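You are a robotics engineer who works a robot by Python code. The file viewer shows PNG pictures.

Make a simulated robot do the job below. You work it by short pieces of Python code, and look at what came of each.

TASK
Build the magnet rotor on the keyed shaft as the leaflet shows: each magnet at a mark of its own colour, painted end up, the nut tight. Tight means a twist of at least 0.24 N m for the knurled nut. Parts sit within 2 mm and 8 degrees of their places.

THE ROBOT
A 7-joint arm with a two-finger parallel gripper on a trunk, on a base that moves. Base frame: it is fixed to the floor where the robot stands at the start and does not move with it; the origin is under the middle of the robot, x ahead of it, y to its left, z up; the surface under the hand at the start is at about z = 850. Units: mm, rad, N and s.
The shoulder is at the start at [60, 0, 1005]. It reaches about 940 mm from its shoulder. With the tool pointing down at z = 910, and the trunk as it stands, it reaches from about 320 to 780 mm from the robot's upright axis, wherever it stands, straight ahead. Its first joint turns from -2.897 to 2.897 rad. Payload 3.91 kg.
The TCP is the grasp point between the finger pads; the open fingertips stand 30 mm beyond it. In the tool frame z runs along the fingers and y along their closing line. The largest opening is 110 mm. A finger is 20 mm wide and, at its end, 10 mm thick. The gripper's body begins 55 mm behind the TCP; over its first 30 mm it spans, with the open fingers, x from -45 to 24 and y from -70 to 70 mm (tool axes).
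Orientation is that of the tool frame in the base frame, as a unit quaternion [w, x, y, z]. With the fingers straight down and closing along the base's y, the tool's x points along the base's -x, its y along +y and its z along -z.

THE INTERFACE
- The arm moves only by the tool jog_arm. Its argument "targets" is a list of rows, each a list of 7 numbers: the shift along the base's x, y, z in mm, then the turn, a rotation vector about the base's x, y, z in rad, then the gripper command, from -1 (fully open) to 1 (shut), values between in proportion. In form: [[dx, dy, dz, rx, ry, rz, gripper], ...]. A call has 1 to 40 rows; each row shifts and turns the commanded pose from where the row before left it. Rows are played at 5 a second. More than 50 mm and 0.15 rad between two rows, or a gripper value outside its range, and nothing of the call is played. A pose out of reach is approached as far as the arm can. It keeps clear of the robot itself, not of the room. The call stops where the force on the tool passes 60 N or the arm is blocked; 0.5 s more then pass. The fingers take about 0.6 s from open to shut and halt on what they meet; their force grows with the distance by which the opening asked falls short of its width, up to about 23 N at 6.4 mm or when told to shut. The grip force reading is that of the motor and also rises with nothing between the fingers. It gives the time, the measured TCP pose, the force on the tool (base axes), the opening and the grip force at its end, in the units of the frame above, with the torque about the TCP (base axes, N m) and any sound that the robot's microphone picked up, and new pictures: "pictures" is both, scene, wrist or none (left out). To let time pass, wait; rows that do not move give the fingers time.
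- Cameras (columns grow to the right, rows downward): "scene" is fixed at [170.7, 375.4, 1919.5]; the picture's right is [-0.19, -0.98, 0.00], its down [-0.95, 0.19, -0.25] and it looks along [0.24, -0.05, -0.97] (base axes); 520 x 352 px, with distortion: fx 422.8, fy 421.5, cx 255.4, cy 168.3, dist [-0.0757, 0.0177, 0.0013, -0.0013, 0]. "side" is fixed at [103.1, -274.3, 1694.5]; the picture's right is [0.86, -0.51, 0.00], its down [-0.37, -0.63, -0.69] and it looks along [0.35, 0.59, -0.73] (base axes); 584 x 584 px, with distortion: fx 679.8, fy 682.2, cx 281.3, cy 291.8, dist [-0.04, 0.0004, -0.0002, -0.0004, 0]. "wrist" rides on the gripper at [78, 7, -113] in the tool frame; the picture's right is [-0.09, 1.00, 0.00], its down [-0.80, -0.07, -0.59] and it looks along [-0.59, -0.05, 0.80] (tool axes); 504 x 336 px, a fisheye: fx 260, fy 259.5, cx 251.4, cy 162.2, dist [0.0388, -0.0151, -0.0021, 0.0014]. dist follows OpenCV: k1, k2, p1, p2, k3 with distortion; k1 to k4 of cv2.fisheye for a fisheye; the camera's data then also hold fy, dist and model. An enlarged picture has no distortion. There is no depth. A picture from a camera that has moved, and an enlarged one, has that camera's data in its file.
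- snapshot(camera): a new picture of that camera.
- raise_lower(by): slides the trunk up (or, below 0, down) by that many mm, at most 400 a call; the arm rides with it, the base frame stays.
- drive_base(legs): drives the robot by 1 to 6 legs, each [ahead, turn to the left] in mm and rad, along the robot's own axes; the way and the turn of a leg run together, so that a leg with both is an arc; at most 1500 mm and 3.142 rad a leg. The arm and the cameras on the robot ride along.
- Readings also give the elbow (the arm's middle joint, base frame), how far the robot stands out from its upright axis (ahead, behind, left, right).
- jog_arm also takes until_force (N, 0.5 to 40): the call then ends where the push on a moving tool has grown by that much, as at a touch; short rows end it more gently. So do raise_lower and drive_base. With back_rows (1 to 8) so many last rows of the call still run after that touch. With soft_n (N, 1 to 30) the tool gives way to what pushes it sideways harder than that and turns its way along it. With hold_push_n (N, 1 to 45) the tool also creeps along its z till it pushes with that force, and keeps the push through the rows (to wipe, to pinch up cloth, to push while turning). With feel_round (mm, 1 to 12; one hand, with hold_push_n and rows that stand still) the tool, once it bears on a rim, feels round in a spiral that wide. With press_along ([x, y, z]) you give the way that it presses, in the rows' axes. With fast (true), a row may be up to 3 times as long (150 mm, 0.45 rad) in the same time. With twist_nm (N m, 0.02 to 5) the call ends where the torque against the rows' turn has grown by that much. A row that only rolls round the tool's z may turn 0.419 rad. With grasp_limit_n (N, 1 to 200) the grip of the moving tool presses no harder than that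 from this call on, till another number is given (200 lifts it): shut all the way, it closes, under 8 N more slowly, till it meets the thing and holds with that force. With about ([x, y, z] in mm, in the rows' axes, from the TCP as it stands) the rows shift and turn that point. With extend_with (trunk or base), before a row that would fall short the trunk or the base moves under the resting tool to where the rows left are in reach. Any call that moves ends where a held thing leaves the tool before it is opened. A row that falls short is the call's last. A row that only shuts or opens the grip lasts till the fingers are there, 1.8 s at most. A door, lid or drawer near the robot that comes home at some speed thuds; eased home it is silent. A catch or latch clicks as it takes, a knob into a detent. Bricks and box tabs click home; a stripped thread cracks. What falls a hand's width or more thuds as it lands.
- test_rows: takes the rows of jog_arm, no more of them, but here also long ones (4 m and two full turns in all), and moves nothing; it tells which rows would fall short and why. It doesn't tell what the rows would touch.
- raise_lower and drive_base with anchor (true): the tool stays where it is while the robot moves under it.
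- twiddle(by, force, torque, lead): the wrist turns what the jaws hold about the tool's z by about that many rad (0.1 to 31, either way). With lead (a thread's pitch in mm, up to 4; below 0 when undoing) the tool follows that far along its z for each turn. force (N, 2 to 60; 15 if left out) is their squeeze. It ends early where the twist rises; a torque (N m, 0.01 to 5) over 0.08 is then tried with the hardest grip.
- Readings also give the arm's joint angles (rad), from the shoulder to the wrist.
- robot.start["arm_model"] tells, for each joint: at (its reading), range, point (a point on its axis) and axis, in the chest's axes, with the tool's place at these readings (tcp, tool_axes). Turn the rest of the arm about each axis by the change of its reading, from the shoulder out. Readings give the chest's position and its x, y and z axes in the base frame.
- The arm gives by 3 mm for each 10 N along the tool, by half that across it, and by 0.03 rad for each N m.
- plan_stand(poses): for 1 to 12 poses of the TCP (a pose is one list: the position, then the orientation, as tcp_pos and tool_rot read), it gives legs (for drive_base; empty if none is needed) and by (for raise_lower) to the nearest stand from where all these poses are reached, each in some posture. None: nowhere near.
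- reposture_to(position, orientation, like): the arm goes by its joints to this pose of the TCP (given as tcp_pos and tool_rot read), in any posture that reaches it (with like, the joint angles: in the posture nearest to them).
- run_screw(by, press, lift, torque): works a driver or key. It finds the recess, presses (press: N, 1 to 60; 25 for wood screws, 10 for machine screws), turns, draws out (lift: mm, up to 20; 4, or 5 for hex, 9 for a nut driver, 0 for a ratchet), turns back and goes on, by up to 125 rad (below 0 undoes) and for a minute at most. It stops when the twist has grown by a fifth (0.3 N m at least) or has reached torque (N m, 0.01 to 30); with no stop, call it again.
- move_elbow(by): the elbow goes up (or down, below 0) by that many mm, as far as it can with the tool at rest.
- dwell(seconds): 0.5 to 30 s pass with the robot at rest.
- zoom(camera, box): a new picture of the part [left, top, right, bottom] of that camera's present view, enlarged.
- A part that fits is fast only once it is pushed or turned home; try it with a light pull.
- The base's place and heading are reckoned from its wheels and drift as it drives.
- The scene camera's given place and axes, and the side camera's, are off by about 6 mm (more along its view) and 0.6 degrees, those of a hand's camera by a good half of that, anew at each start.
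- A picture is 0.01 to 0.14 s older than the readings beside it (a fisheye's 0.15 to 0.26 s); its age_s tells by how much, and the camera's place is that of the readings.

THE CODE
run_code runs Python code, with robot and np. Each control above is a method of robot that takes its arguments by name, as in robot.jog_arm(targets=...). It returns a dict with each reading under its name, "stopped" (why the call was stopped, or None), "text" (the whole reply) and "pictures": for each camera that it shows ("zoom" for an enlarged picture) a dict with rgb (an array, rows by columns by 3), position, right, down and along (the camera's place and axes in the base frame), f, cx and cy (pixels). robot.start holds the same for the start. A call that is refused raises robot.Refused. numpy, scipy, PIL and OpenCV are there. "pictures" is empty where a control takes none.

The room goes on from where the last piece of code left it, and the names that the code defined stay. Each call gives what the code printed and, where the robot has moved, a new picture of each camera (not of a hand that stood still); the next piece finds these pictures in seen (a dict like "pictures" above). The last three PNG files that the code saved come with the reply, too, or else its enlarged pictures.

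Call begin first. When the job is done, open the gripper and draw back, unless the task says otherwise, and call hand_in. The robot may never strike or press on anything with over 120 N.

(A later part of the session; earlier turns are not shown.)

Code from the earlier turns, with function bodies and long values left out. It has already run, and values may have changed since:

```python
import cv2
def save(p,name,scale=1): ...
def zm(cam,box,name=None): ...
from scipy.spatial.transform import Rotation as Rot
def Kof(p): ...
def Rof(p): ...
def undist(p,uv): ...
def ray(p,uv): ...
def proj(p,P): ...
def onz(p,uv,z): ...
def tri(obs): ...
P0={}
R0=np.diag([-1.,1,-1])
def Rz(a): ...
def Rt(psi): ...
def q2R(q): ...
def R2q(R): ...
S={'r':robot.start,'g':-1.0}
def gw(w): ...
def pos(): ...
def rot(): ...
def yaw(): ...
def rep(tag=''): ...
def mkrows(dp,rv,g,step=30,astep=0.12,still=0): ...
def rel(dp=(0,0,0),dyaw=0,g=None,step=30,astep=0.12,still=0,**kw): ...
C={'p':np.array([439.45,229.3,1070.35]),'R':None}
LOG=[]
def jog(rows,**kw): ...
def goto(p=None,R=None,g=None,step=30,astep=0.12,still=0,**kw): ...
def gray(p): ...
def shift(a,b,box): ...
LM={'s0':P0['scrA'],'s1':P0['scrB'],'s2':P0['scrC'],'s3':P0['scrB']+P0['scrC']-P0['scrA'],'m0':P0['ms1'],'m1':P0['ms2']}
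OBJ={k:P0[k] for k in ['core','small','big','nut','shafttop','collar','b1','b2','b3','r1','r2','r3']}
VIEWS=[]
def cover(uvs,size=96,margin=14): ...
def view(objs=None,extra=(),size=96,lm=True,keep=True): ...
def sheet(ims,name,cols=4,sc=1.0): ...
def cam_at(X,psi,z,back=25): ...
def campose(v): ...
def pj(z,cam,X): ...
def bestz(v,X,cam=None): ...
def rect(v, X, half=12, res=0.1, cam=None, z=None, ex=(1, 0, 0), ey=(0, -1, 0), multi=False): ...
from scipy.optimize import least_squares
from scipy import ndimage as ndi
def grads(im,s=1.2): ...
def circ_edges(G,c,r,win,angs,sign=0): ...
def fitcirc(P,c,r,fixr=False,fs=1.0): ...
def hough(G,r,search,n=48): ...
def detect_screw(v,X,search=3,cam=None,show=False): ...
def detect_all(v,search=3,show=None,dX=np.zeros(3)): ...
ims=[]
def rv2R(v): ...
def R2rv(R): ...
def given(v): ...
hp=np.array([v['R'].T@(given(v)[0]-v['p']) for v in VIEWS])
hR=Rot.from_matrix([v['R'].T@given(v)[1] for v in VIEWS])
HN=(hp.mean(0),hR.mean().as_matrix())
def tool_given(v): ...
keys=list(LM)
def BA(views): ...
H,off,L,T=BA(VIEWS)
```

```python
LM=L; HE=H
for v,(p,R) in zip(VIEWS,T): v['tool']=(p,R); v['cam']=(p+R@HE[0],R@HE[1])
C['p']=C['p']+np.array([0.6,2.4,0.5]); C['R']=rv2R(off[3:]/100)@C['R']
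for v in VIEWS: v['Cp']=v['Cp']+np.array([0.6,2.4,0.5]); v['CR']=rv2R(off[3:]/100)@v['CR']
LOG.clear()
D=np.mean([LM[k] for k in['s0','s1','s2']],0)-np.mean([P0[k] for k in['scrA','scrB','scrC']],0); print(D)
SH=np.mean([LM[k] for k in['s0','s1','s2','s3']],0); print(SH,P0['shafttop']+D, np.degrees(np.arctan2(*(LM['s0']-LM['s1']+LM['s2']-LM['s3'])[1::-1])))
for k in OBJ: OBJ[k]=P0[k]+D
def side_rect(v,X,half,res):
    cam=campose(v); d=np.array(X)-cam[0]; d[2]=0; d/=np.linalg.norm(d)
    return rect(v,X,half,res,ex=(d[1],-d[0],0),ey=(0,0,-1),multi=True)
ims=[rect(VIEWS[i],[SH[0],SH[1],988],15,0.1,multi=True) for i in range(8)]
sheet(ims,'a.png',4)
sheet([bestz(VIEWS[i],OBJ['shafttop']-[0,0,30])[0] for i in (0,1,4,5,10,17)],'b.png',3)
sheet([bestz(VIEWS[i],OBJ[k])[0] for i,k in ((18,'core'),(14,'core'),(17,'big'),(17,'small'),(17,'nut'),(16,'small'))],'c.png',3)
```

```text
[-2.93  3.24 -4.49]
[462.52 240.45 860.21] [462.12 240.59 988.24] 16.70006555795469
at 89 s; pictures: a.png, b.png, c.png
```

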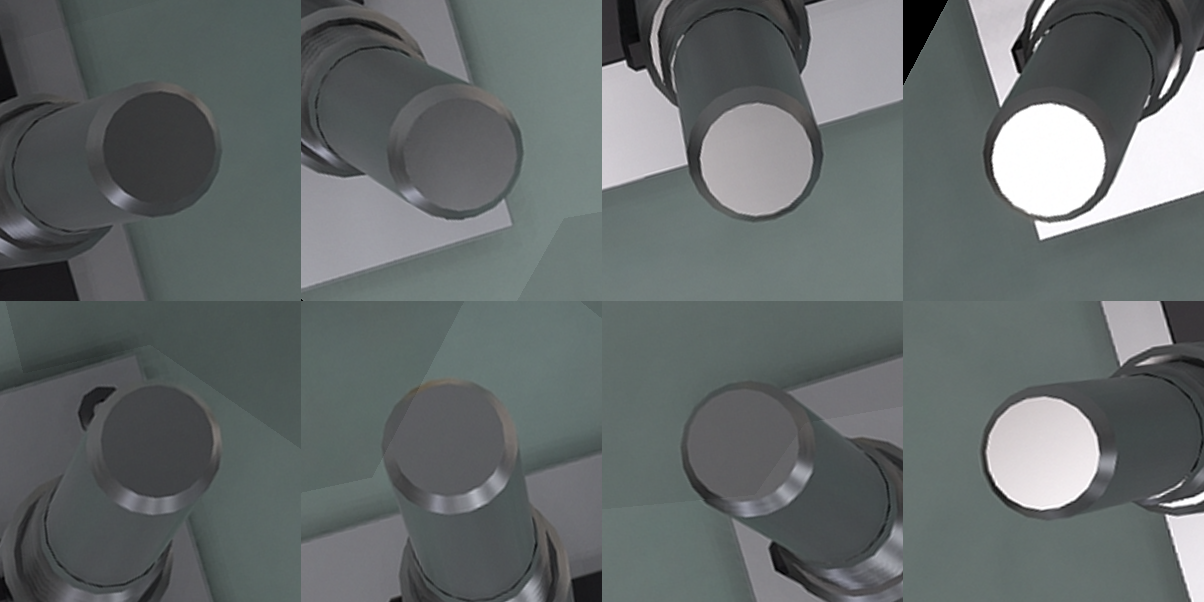

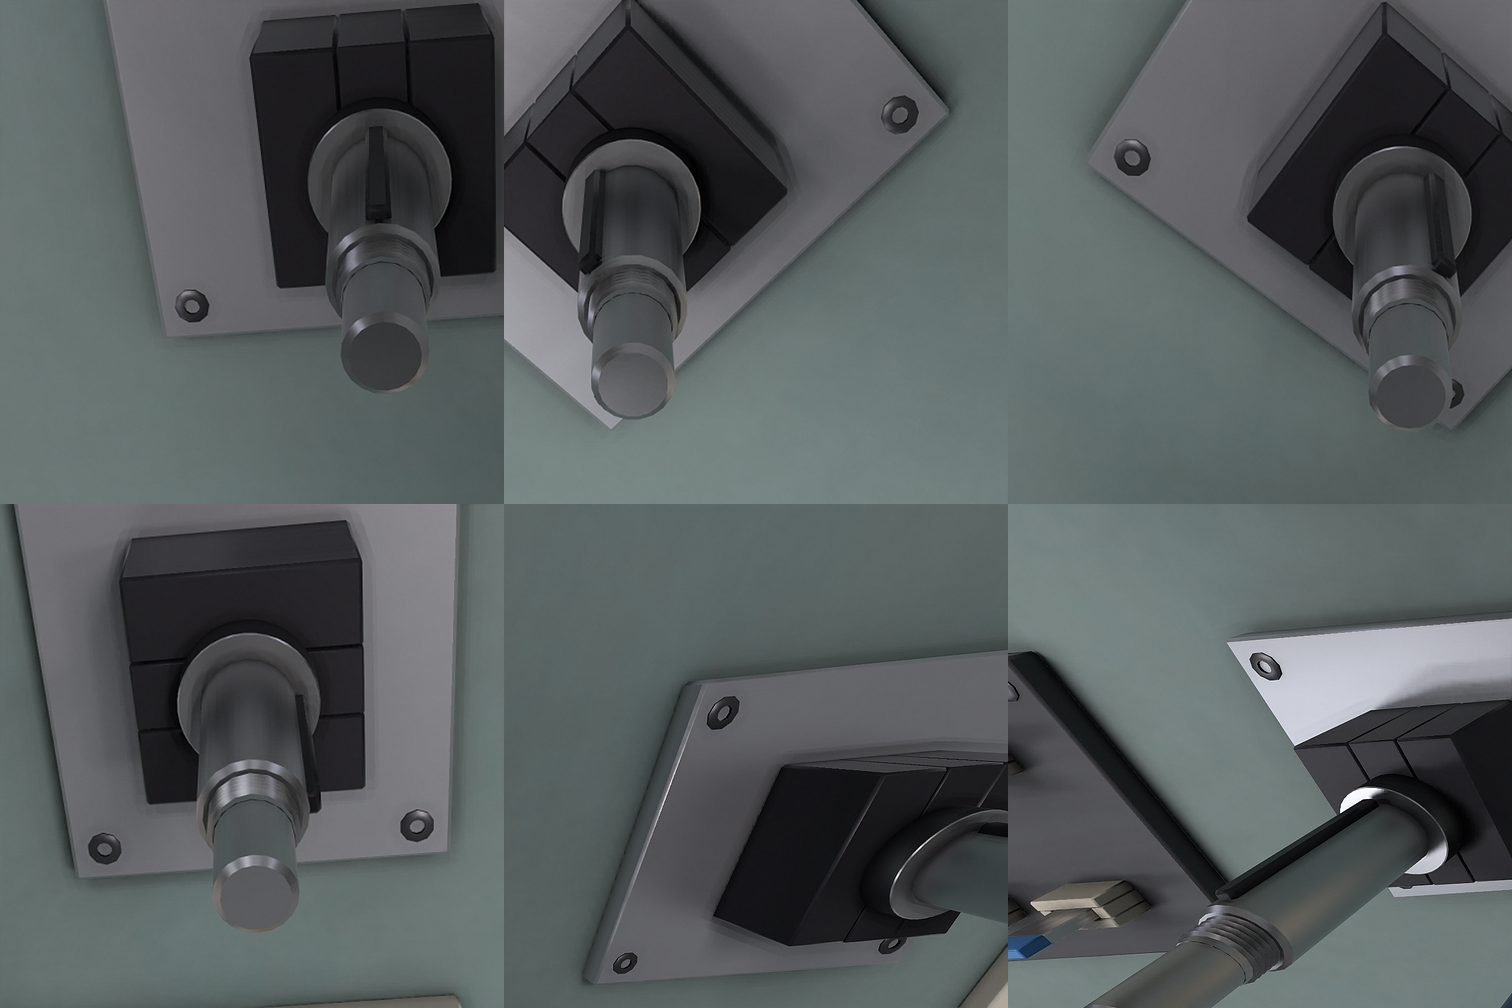

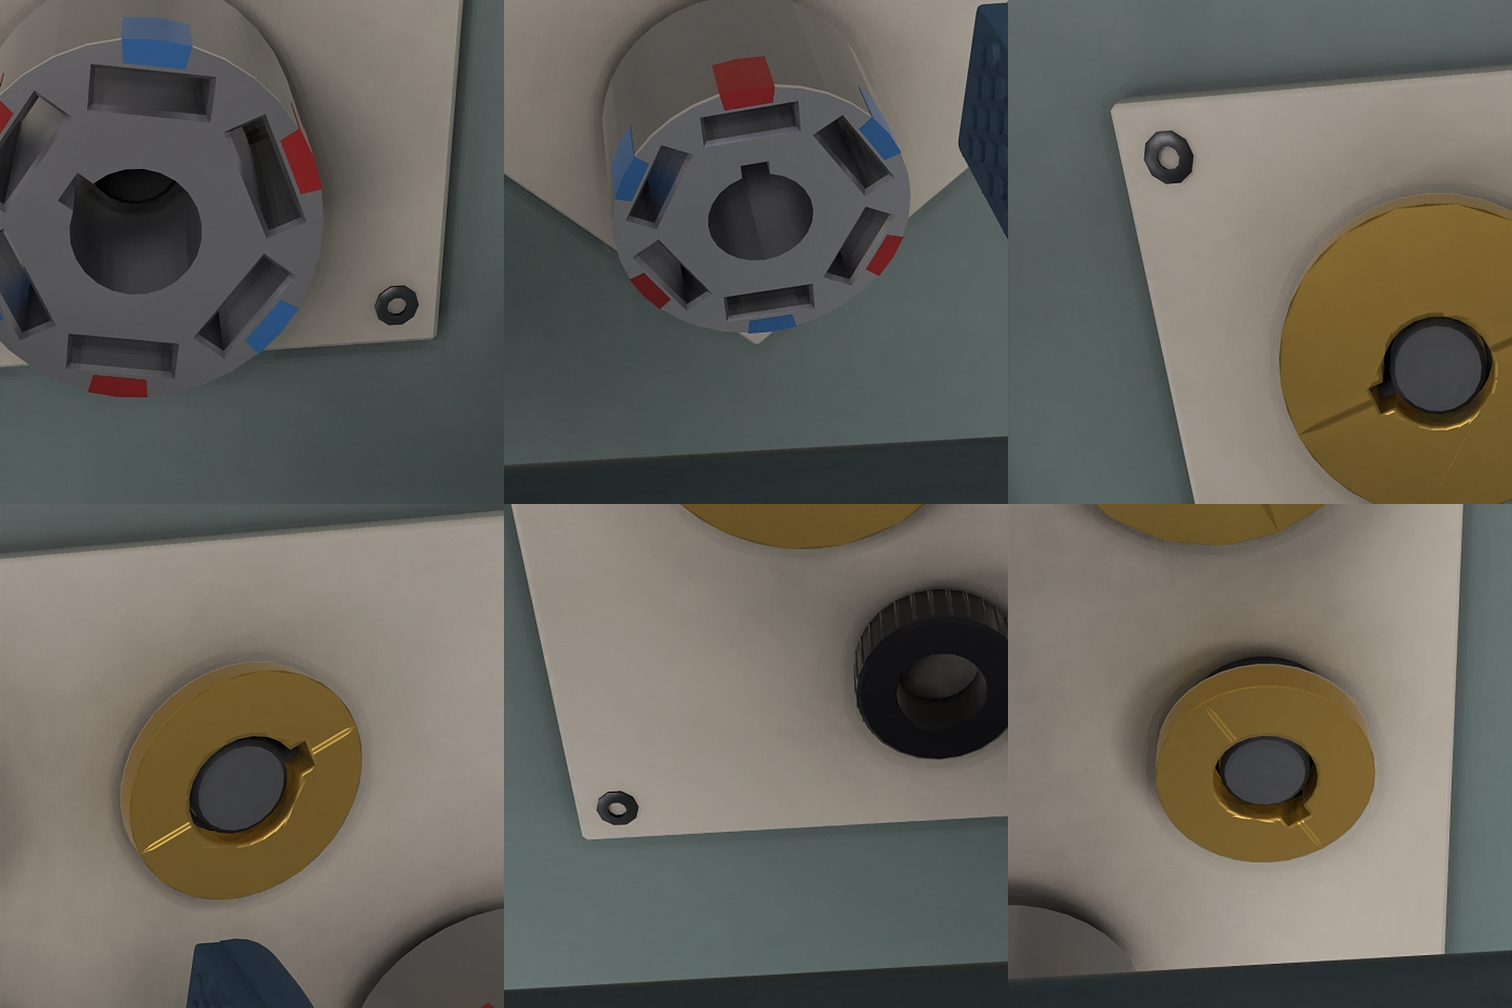

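```python
def circ_rays(v,X,r,win,res=0.1,arc=None,cam=None,sign=0,thr=0.004):
    cam=cam or campose(v); im=rect(v,X,r+win+1.5,res,cam,multi=True); G=grads(im,1.2); c0=(im.shape[0]-1)/2
    angs=np.arange(120)*np.pi/60
    if arc is not None:  # keep far (+1) or near (-1) side relative to camera
        d=np.array(X)-cam[0]; a0=np.arctan2(-d[1],d[0]); angs=angs[np.cos(angs-a0)*arc[0]>arc[1]]
    P,m,ok=circ_edges(G,(c0,c0),r/res,win/res,angs,sign)
    valid=ndi.minimum_filter(im.max(-1),9)>0
    ok&=(m>thr)&valid[P[:,1].astype(int),P[:,0].astype(int)]
    W=np.array(X)+np.c_[(P[ok,0]-c0)*res,-(P[ok,1]-c0)*res,np.zeros(ok.sum())]
    return cam[0],W-cam[0]
def fit3c(views,X,r,wins=(1.2,0.5,0.35),fixz=False,fixr=False,**kw):
    X=np.array(X,float)
    for win in wins:
        ob=[circ_rays(v,X,r,win,**kw) for v in views]
        def f(x):
            z=X[2] if fixz else x[2]; rr=r if fixr else x[3]
            return np.concatenate([np.linalg.norm((o+d*((z-o[2])/d[:,2:]))[:,:2]-x[:2],axis=1)-rr for o,d in ob])
        s=least_squares(f,np.r_[X,r],loss='soft_l1',f_scale=0.15); s=least_squares(f,s.x,loss='cauchy',f_scale=0.1)
        X=np.r_[s.x[:2],X[2] if fixz else s.x[2]]; r=r if fixr else s.x[3]
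    return X,round(float(r),2),round(float((np.abs(s.fun)<0.15).mean()),2),len(s.fun)
V=VIEWS
print('top',fit3c(V[:8],[462.5,240.4,990.2],5.6,(0.5,0.35)))
print('collar',fit3c(V[:8],[462.5,240.4,904],16,(2,1,0.5,0.35),arc=(-1,-0.2)))
print('core',fit3c([V[i] for i in(13,14,15,18)],OBJ['core'],29.5,(2.5,1,0.5,0.35),arc=(1,-0.2)))
print('corebore',fit3c([V[i] for i in(13,14,15,18)],OBJ['core'],11.3,(2,1,0.5,0.35)))
print('big',fit3c([V[i] for i in(12,13,16,17,18)],OBJ['big'],28.5,(2.5,1,0.5,0.35),arc=(1,-0.1)))
print('small',fit3c([V[i] for i in(12,13,14,15,16,17,18)],OBJ['small'],21,(2.5,1,0.5,0.35),arc=(1,-0.1)))
print('nut',fit3c([V[i] for i in(12,13,14,15,16,17,18)],OBJ['nut'],15.5,(2.5,1,0.5,0.35),arc=(1,-0.1)))
print('nutbore',fit3c([V[i] for i in(12,13,14,15,16,17,18)],OBJ['nut'],8,(1.5,1,0.5,0.35),arc=(-1,0)))
```

```text
top (array([462.54, 240.48, 990.16]), 5.57, 0.95, 907)
collar (array([462.52, 240.46, 904.57]), 14.98, 0.8, 368)
core (array([416.71, 550.5 , 911.87]), 29.03, 0.83, 252)
corebore (array([416.69, 550.5 , 911.87]), 10.23, 0.95, 435)
big (array([405.6 , 395.67, 879.99]), 28.9, 0.91, 277)
small (array([377.74, 470.85, 879.91]), 21.47, 0.84, 440)
nut (array([461.2 , 434.82, 870.7 ]), 15.96, 0.86, 385)
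nutbore (array([461.07, 434.86, 871.78]), 8.43, 0.79, 396)
at 89 s; pictures: none, as the robot has not moved
```

```python
SH=np.array([462.53,240.47,990.16])
OBJ.update(core=np.array([416.7,550.5,911.87]),big=np.array([405.6,395.67,880.3]),small=np.array([377.74,470.85,880.3]),nut=np.array([461.1,434.85,871.8]))
def grid(im,res,step=5,col=(0,255,255)):
    im=im.copy(); n=im.shape[0]; c0=(n-1)/2; k=int(c0*res//step)
    for i in range(-k,k+1):
        x=int(round(c0+i*step/res))
        for j in range(-k,k+1):
            y=int(round(c0+j*step/res)); cv2.drawMarker(im,(x,y),col if (i or j) else (255,0,0),cv2.MARKER_CROSS,5 if (i or j) else 11,1)
    return im
def bright(im,gam=0.6): return (255*(im/255.)**gam).astype(np.uint8)
ims=[grid(bright(rect(V[i],OBJ[k],h,h/250,multi=True),.8),h/250) for i,k,h in((13,'core',31.25),(18,'core',31.25),(13,'big',31.25),(16,'big',31.25),(18,'small',25),(13,'small',25))]
sheet(ims,'a.png',3)
ims=[grid(bright(side_rect(V[i],[SH[0],SH[1],945],50,0.125)),0.125)[:,200:600] for i in (17,12,2,5)]
sheet(ims,'b.png',4)
```

```text
at 89 s; pictures: a.png, b.png
```

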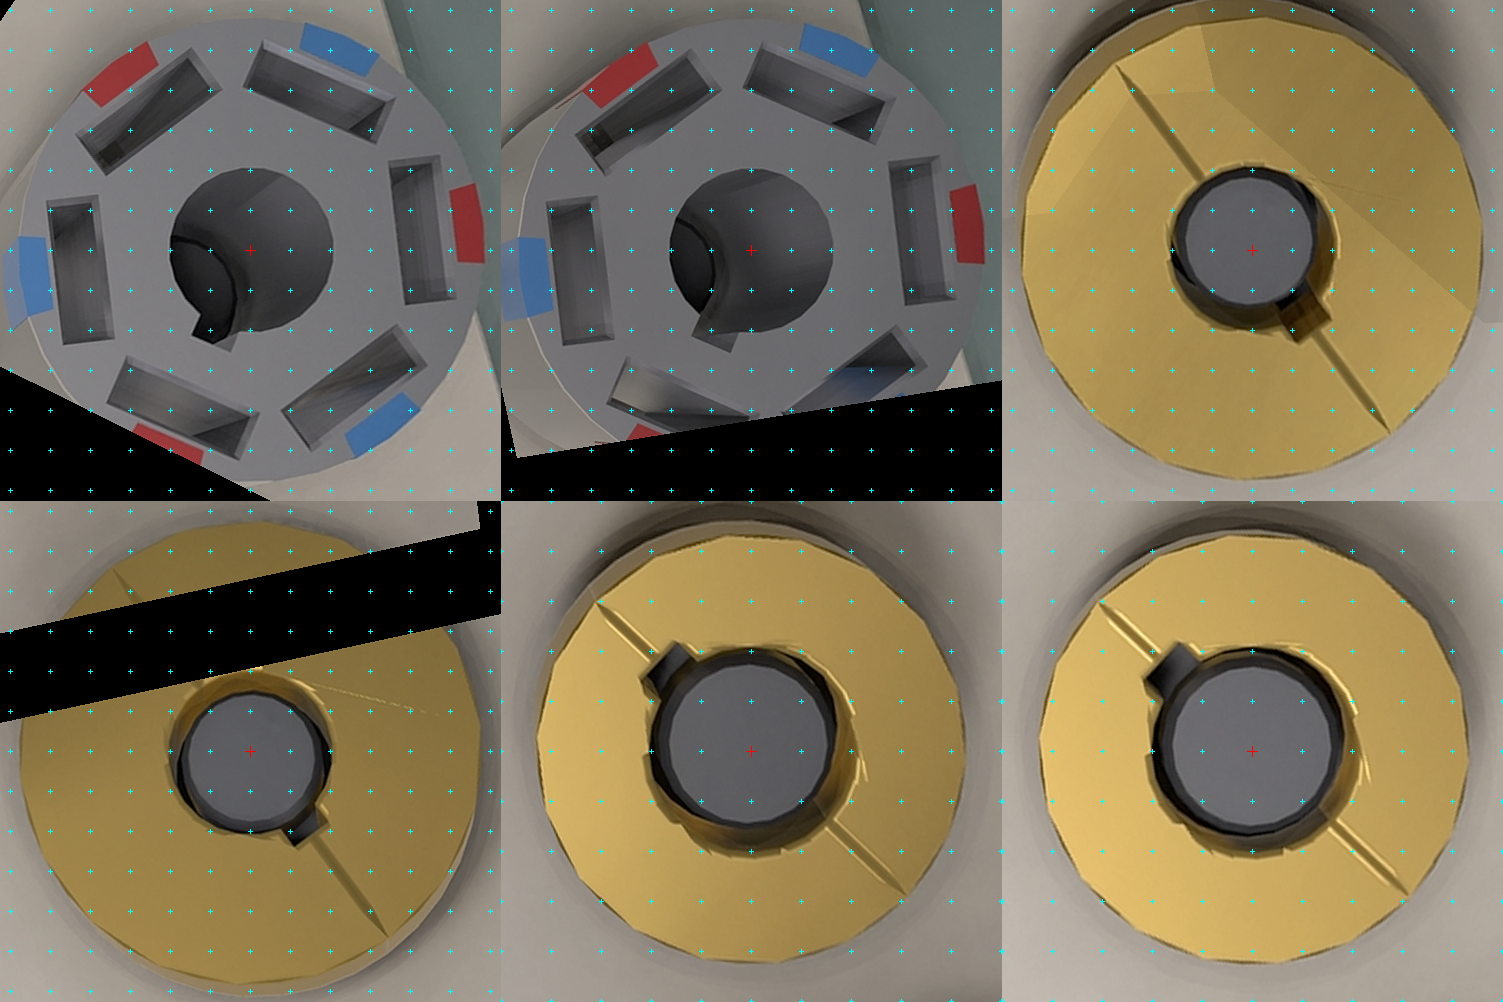

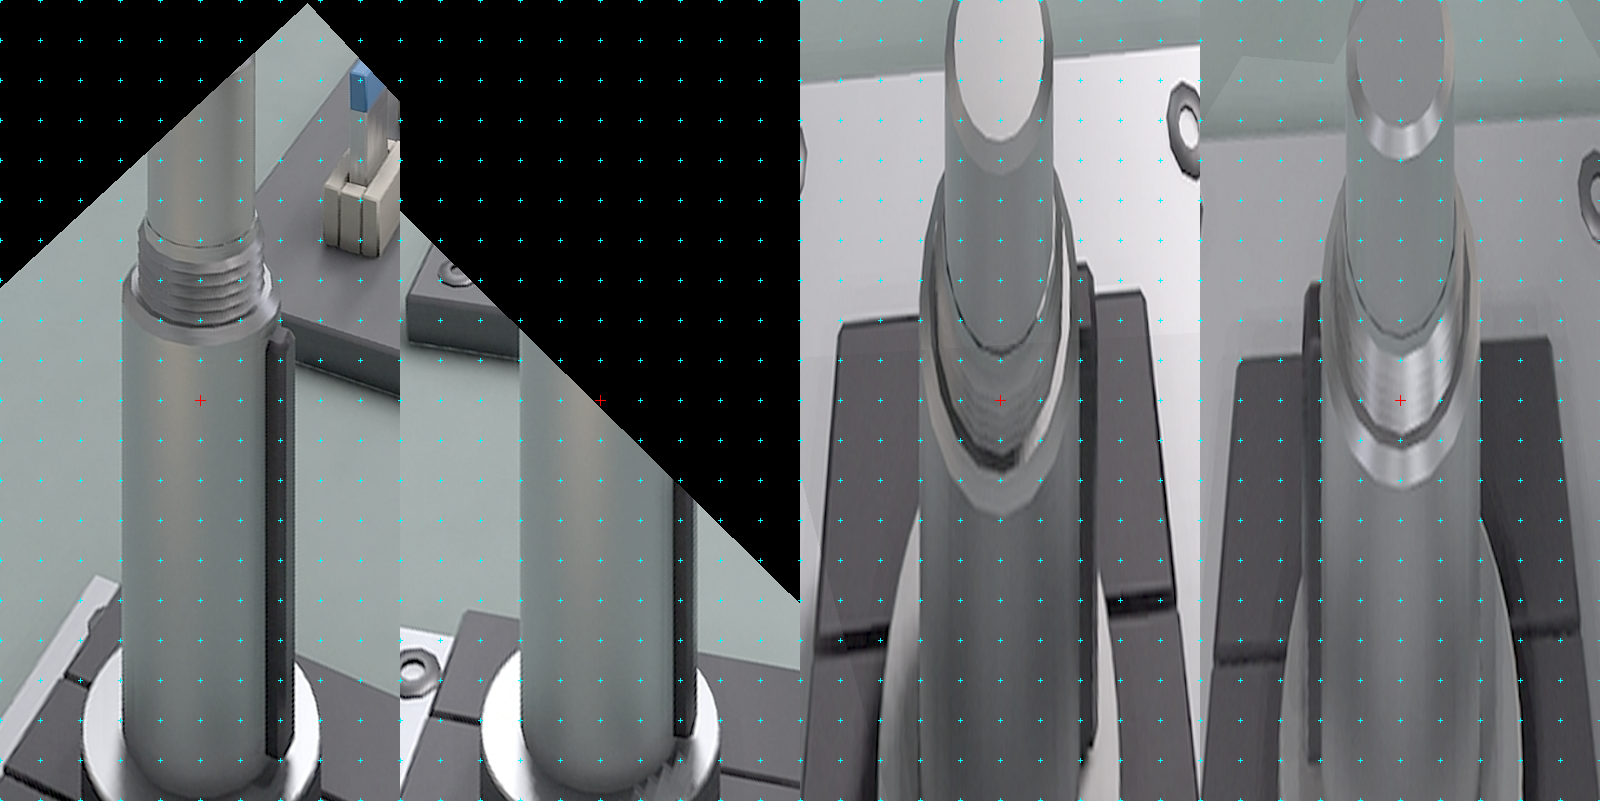

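```python
goto([410,420,1000],17)
def toolview(boxes):
    zs=[zm('wrist',b_) for b_ in boxes]
    return {'zs':zs,'cam':HE}
def fish(Xt):
    p={'position':HE[0],'right':HE[1][:,0],'down':HE[1][:,1],'along':HE[1][:,2],'f':260.,'fy':259.5,'cx':251.4,'cy':162.2,'model':'fisheye','dist':np.array([0.0388,-0.0151,-0.0021,0.0014])}
    return proj(p,Xt)
def boxat(u,size=84):
    x0=int(np.clip(u[0]-size/2,0,504-size));y0=int(np.clip(u[1]-size/2,0,336-size)); return [x0,y0,x0+size,y0+size]
FV={}
ims=[];raw=[]
for w_ in (110,60,20,0):
    rel(g=gw(w_),still=5); rep()
    wd=S['r']['gripper_width']
    tv=toolview([boxat(fish([0,s*wd/2,15])) for s in (-1,1)]); FV[w_]=(wd,tv)
    for s in (-1,1):
        ims.append(grid(bright(rect(tv,[0,s*wd/2,20],20,0.1,ex=(1,0,0),ey=(0,0,1),multi=True),.5),0.1))
    raw+=[bright(z['rgb'],.6) for z in tv['zs']]
sheet(ims[:6],'a.png',4); sheet(raw,'b.png',4,0.75)
```

```text
t 92.1 pos [408.9 421.3 999.7] yaw 17.14 tilt [0. 0.] F [-0.4, 0.8, -0.2] T [-0.02, 0.01, 0.01] w 109.9 gf 0.1 stop None
 t 93.9 pos [408.7 420.7 999.2] yaw 17.14 tilt [ 0.02 -0.11] F [1.0, 1.1, -0.2] T [-0.03, 0.0, 0.01] w 59.8 gf 0.1 stop None
 t 95.7 pos [408.8 420.9 999.4] yaw 17.14 tilt [ 0.02 -0.11] F [0.5, 1.0, 0.1] T [0.0, -0.05, 0.01] w 19.8 gf 0.1 stop None
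 t 97.3 pos [408.9 421.1 999.2] yaw 17.14 tilt [ 0.02 -0.11] F [0.1, -0.9, 0.7] T [-0.02, 0.0, -0.02] w 0.0 gf 18.2 stop None
at 97 s; pictures: scene, wrist, side, a.png, b.png
```

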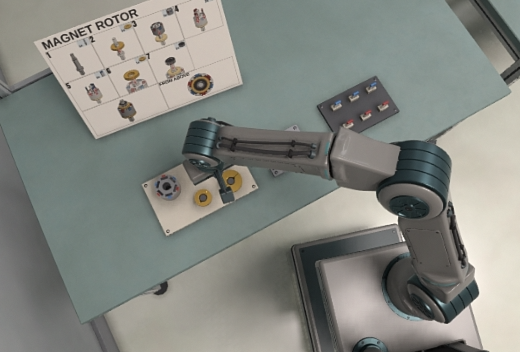

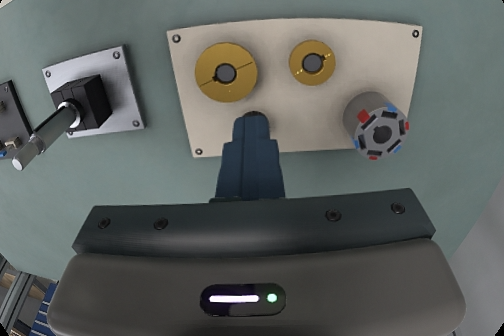

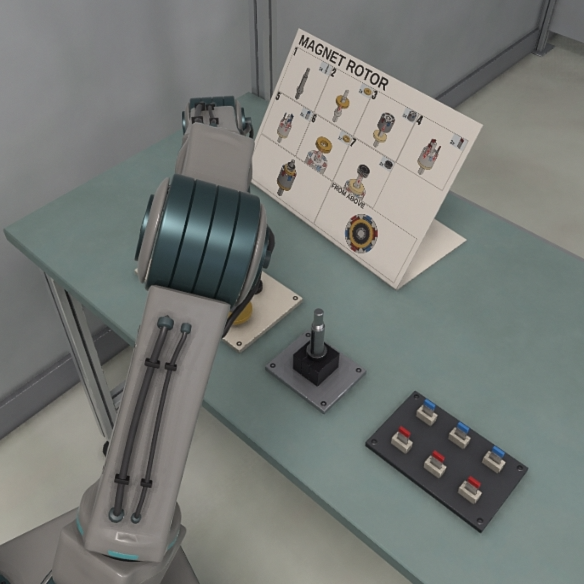

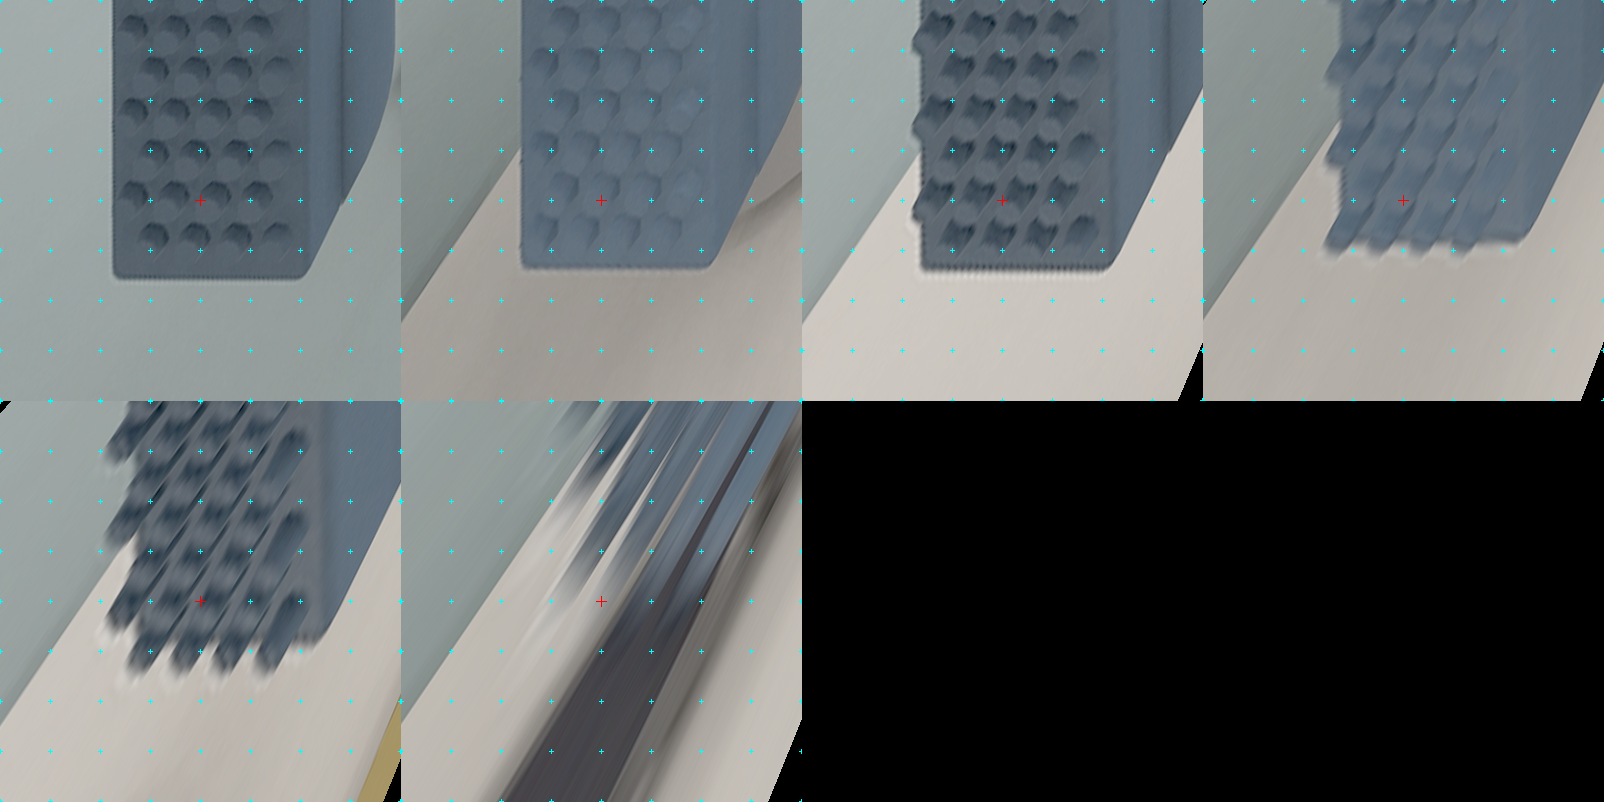

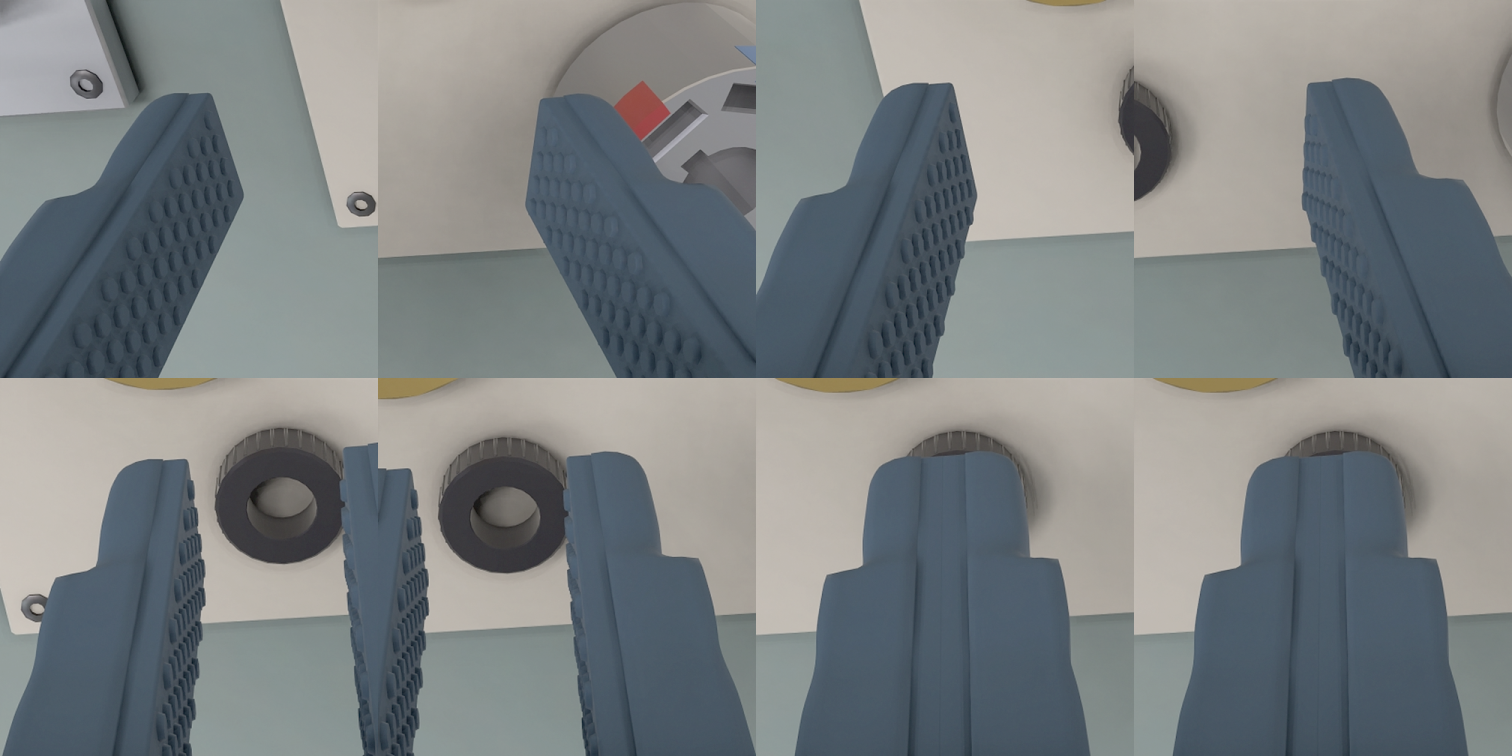

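```python
TIP=29.5
def solve_pose(v,obs,p0,R0_,sp=0.8,sr=0.1):
    def f(x):
        p=p0+x[:3];R=rv2R(x[3:]/100)@R0_; cp=p+R@HE[0];cR=R@HE[1]; r=[]
        for k,nn in obs.items():
            d=(LM[k]-cp)@cR; r.append((d[:2]/d[2]-nn)/(1+nn@nn)/0.0002)
        return np.r_[np.ravel(r),x[:3]/sp,np.degrees(x[3:]/100)/sr]
    s=least_squares(f,np.zeros(6),loss='soft_l1',f_scale=1.5); s=least_squares(f,s.x,loss='cauchy',f_scale=2.5)
    return p0+s.x[:3],rv2R(s.x[3:]/100)@R0_,s.fun[:-6].reshape(-1,2)
def setpose(v,p,R): v['tool']=(p,R); v['cam']=(p+R@HE[0],R@HE[1])
def loc(extra=(),objs=None,verbose=True):
    v=view(objs,extra,size=90,keep=False)
    pg,Rg=tool_given(v); p0=(pg+v['p'])/2; R0_=Rot.from_matrix([Rg,v['R'],v['CR']]).mean().as_matrix()
    setpose(v,p0,R0_); detect_all(v,3)
    obs=dict(v['obs'])
    while True:
        p,R,e=solve_pose(v,obs,p0,R0_)
        en=np.linalg.norm(e,axis=1)
        if len(obs)>0 and en.max()>4: obs.pop(list(obs)[en.argmax()])
        else: break
    v['used']=obs; setpose(v,p,R); S['v']=v
    if verbose: print('loc',list(obs),'res',np.round(en,1),'tool',p,'yaw %.2f'%yawof(R),'tilt',np.degrees(R[:2,2]),'-cmd',p-C['p'],np.degrees(R2rv(R@C['R'].T)))
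    return v
def yawof(R):
    R=R@R0.T; return np.degrees(np.arctan2(R[1,0]-R[0,1],R[0,0]+R[1,1]))
def boxw(X,size=96):
    return boxat(fish(C['R'].T@(np.array(X)-C['p'])),size)
def correct(v,p,R,**kw):
    # shift the commanded pose by the seen error
    if np.isscalar(R): R=Rt(R)
    return goto(C['p']+(np.array(p)-v['tool'][0]),R@v['tool'][1].T@C['R'],**kw)
X=OBJ['big']
goto([X[0],X[1],960],126.8,g=gw(72),still=3); rep()
v=loc([boxw(X,120)])
print(fit3c([v],X,28.9,(1,0.5,0.35),arc=(1,-0.1),fixz=True))
save(grid(bright(rect(v,X,31.25,0.125,multi=True),.8),0.125),'a.png')
```

```text
t 101.2 pos [404.2 397.2 959.7] yaw 126.77 tilt [ 0. -0.] F [-0.1, -0.7, 0.6] T [0.02, 0.01, 0.01] w 72.1 gf 0.1 stop None
loc ['t0', 't1'] res [0.1 0. ] tool [404.83 396.8  960.18] yaw 126.75 tilt [0.03 0.06] -cmd [-0.77  1.13  0.18] [ 0.06 -0.03 -0.05]
(array([405.57, 395.5 , 880.3 ]), 28.85, 1.0, 64)
at 102 s; pictures: scene, wrist, side, a.png
```

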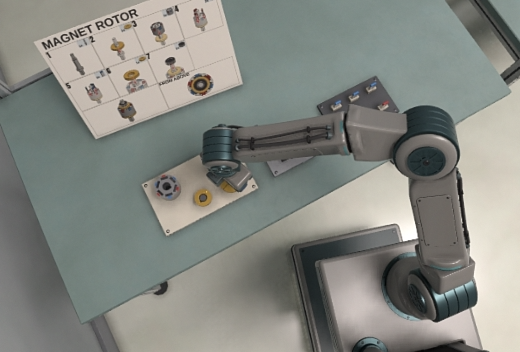

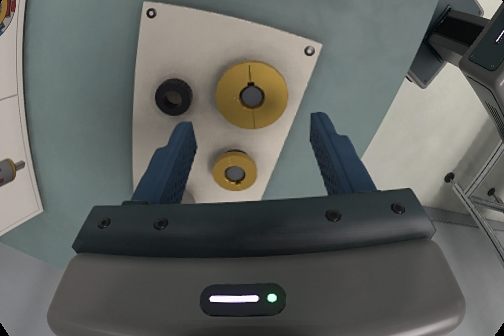

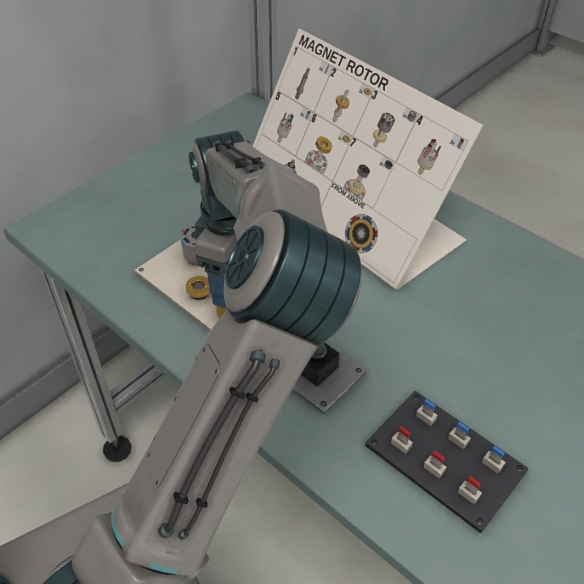

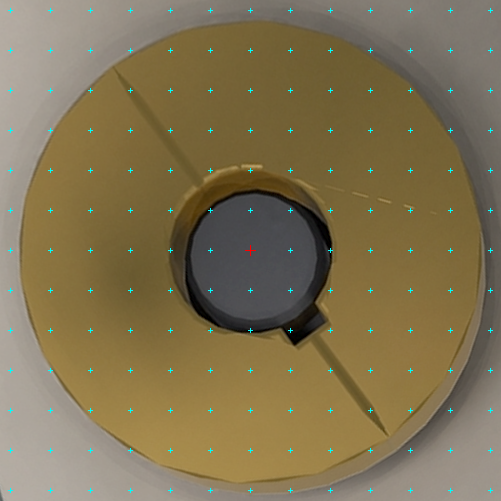

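```python
correct(v,[X[0],X[1],920],126.7,step=15,still=1); rep()
r=rel([0,0,903.3-920],step=4,until_force=5,still=2); rep()
v=loc([boxw(X,150)])
print(fit3c([v],X,28.9,(1,0.5,0.35),arc=(-1,0.3),fixz=True))
save(v['zs'][-1],'a.png')
```

```text
t 102.8 pos [405.1 392.6 918.8] yaw 126.77 tilt [ 0. -0.] F [-0.8, -0.1, 0.2] T [0.03, -0.02, 0.03] w 72.1 gf 0.1 stop None
 t 104.4 pos [405.6 394.3 903.5] yaw 126.77 tilt [ 0. -0.] F [-0.2, 0.3, -0.7] T [0.01, -0.01, 0.02] w 72.1 gf 0.1 stop None
loc ['t0', 't1'] res [0.  0.1] tool [406.22 395.32 902.94] yaw 126.73 tilt [-0.    0.05] -cmd [-0.16  0.79 -0.18] [ 0.11 -0.03 -0.02]
(array([405.63, 395.62, 880.3 ]), 29.01, 0.91, 47)
at 105 s; pictures: scene, wrist, side, a.png
```

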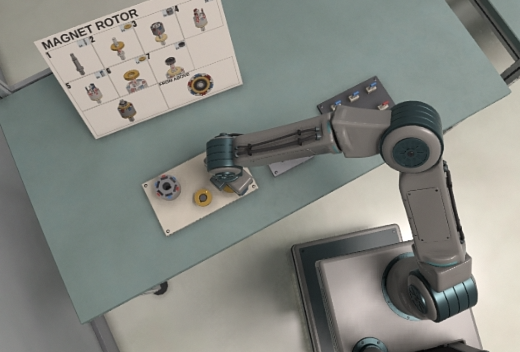

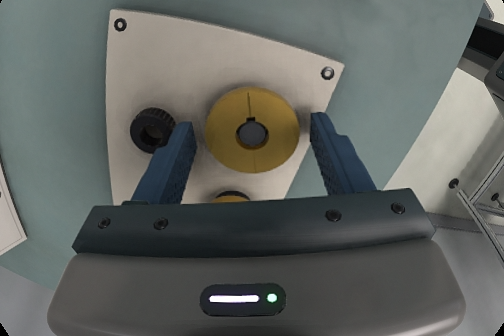

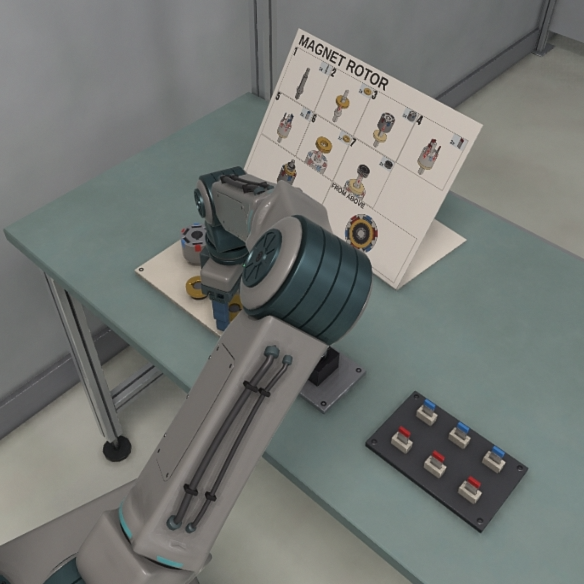

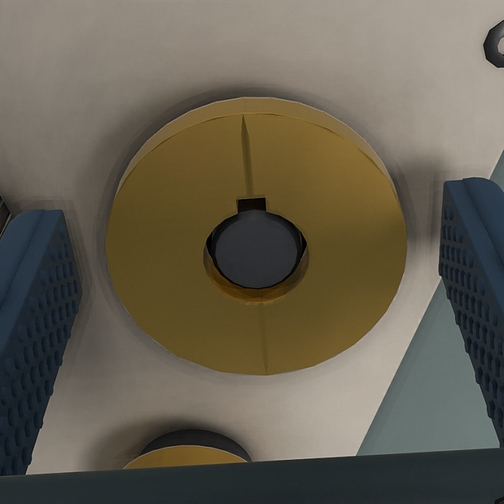

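```python
def close_to(w0,w1,n=5):
    rows=[[0]*6+[gw(w)] for w in np.linspace(w0,w1,n)]
    return jog(rows)
jog([[0]*6+[gw(62)]]); rep()
jog([[0]*6+[gw(57)]]); rep()
jog([[0]*6+[1]]*3); rep()
rel([0,0,12],step=3); rep()
rel([0,0,40],step=15,still=3); rep(); print(robot.dwell(seconds=1)['text'])
tv=toolview([boxat(fish([0,0,24]),120)])
print(fit3c([tv],[0,0,22.7],29,(1.5,0.8,0.4),arc=(-1,0.2),fixr=True))
save(tv['zs'][0],'a.png')
save(grid(bright(rect(tv,[0,0,22.7],31.25,0.125,ex=(0,1,0),ey=(-1,0,0),multi=True),.8),0.125),'b.png')
```

```text
t 105.5 pos [405.6 394.5 903.4] yaw 126.77 tilt [ 0. -0.] F [0.4, 0.3, -0.4] T [0.02, 0.0, 0.0] w 62.0 gf 0.1 stop None
 t 106.1 pos [405.7 394.7 903.2] yaw 126.77 tilt [ 0. -0.] F [-0.2, -1.1, -0.4] T [0.0, -0.01, 0.02] w 57.0 gf 0.1 stop None
 t 107.1 pos [405.7 394.7 903.2] yaw 126.77 tilt [-0.15 -0.05] F [-0.3, -0.3, 0.3] T [-0.02, 0.04, -0.01] w 55.8 gf 22.8 stop None
 t 108.4 pos [406.  394.9 913.6] yaw 126.77 tilt [ 0. -0.] F [-0.2, -0.1, -2.0] T [0.02, -0.01, -0.02] w 55.8 gf 23.3 stop None
 t 109.7 pos [406.5 394.2 955.1] yaw 126.77 tilt [ 0. -0.] F [0.2, 0.1, -1.7] T [-0.01, 0.02, 0.01] w 55.8 gf 23.2 stop None
time: 110.7
tcp_pos: [406.4, 394.2, 955.0]
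tool_rot: [0.0, 0.894, -0.448, 0.0]
force: [-0.6, 0.3, -1.4]
mean force: [-0.22, 0.07, -1.86]
wrist_torque: [0.02, 0.03, -0.01]
gripper_width: 55.8
grip_force: 23.3
joint angles: [-0.154, 0.728, 1.042, 1.669, -0.681, 1.15, -0.833]
elbow: [318.9, 70.8, 1279.1]
trunk travel left (down, up): [-450.0, 160.0]
robot x, y, heading: [-0.9, 0.4, 0.003]
stands out: [469.0, 250.0, 447.0, 258.0]
chest position: [0.8, 0.7, 1004.5]
chest axes: [[1.0, 0.0, -0.0001], [0.0, 1.0, -0.0003], [0.0001, 0.0003, 1.0]]
(array([-0.35,  0.23, 22.15]), 29.0, 0.88, 48)
at 111 s; pictures: scene, wrist, side, a.png, b.png
```

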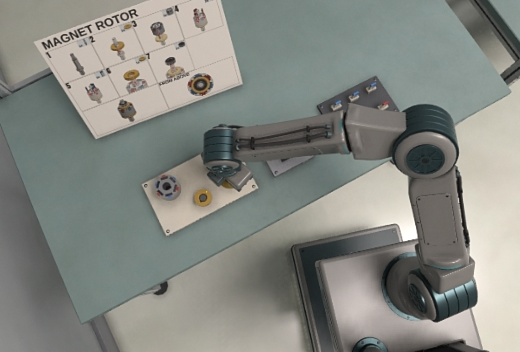

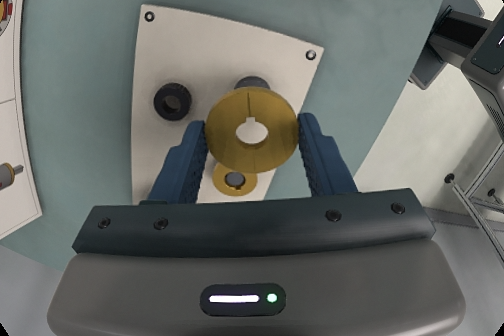

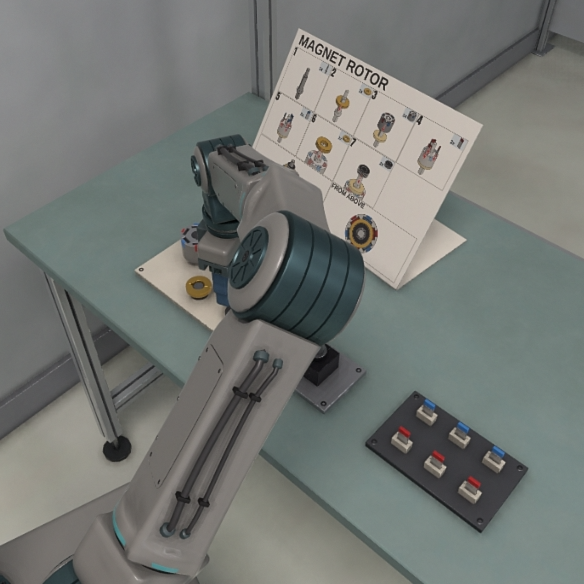

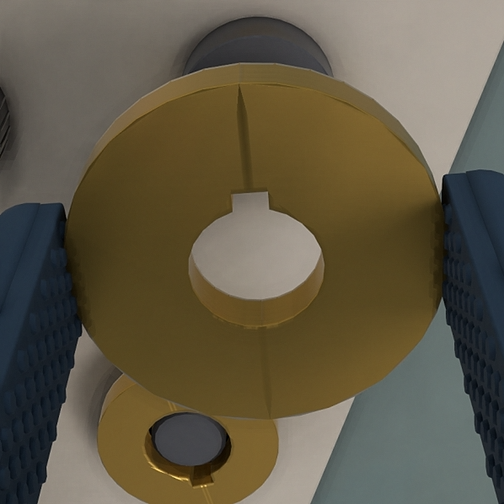

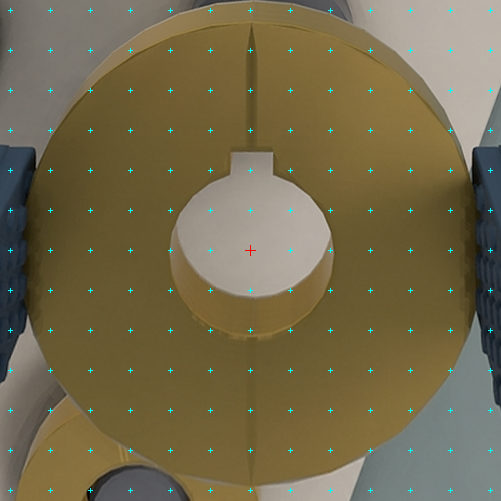

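```python
held=np.array([-0.55,0.2,22.5])
def u(a): return np.array([np.cos(np.radians(a)),np.sin(np.radians(a)),0.])
KEY=196.7
ims=[grid(bright(rect(V[i],np.r_[SH[:2],935]+u(KEY)*12,30,0.075,ex=u(KEY+90),ey=(0,0,-1),multi=True),.45),0.075)[:,250:550] for i in (0,1,4,12,17)]
sheet(ims,'b.png',5)
goto([C['p'][0],C['p'][1],1050])
def tcp_for(target,psi,held): return np.array(target)-Rt(psi)@held
tg=tcp_for([SH[0],SH[1],990.2+8+12],16.7,held)
goto([tg[0],tg[1],1050],16.7,still=1); rep()
goto(tg,step=8,still=2); rep()
v=loc([boxw(SH,120)]); print(tg)
save(v['zs'][-1],'a.png')
```

```text
t 115.8 pos [ 463.3  240.6 1049.4] yaw 17.02 tilt [0.31 0.28] F [0.9, -0.1, -1.3] T [0.06, 0.03, 0.0] w 55.8 gf 23.4 stop None
 t 116.8 pos [ 461.1  240.6 1032.8] yaw 17.14 tilt [0.31 0.28] F [0.2, 0.5, -1.2] T [-0.02, 0.0, 0.01] w 55.8 gf 22.7 stop None
loc ['s1', 's2', 's3', 'm1', 't0', 't1'] res [0.5 0.3 0.  0.7 0.2 0.5] tool [ 461.74  240.54 1033.28] yaw 17.05 tilt [0.22 0.22] -cmd [-0.32  0.42  0.58] [ 0.22 -0.22  0.35]
[ 462.06  240.12 1032.7 ]
at 117 s; pictures: scene, wrist, side, b.png, a.png
```

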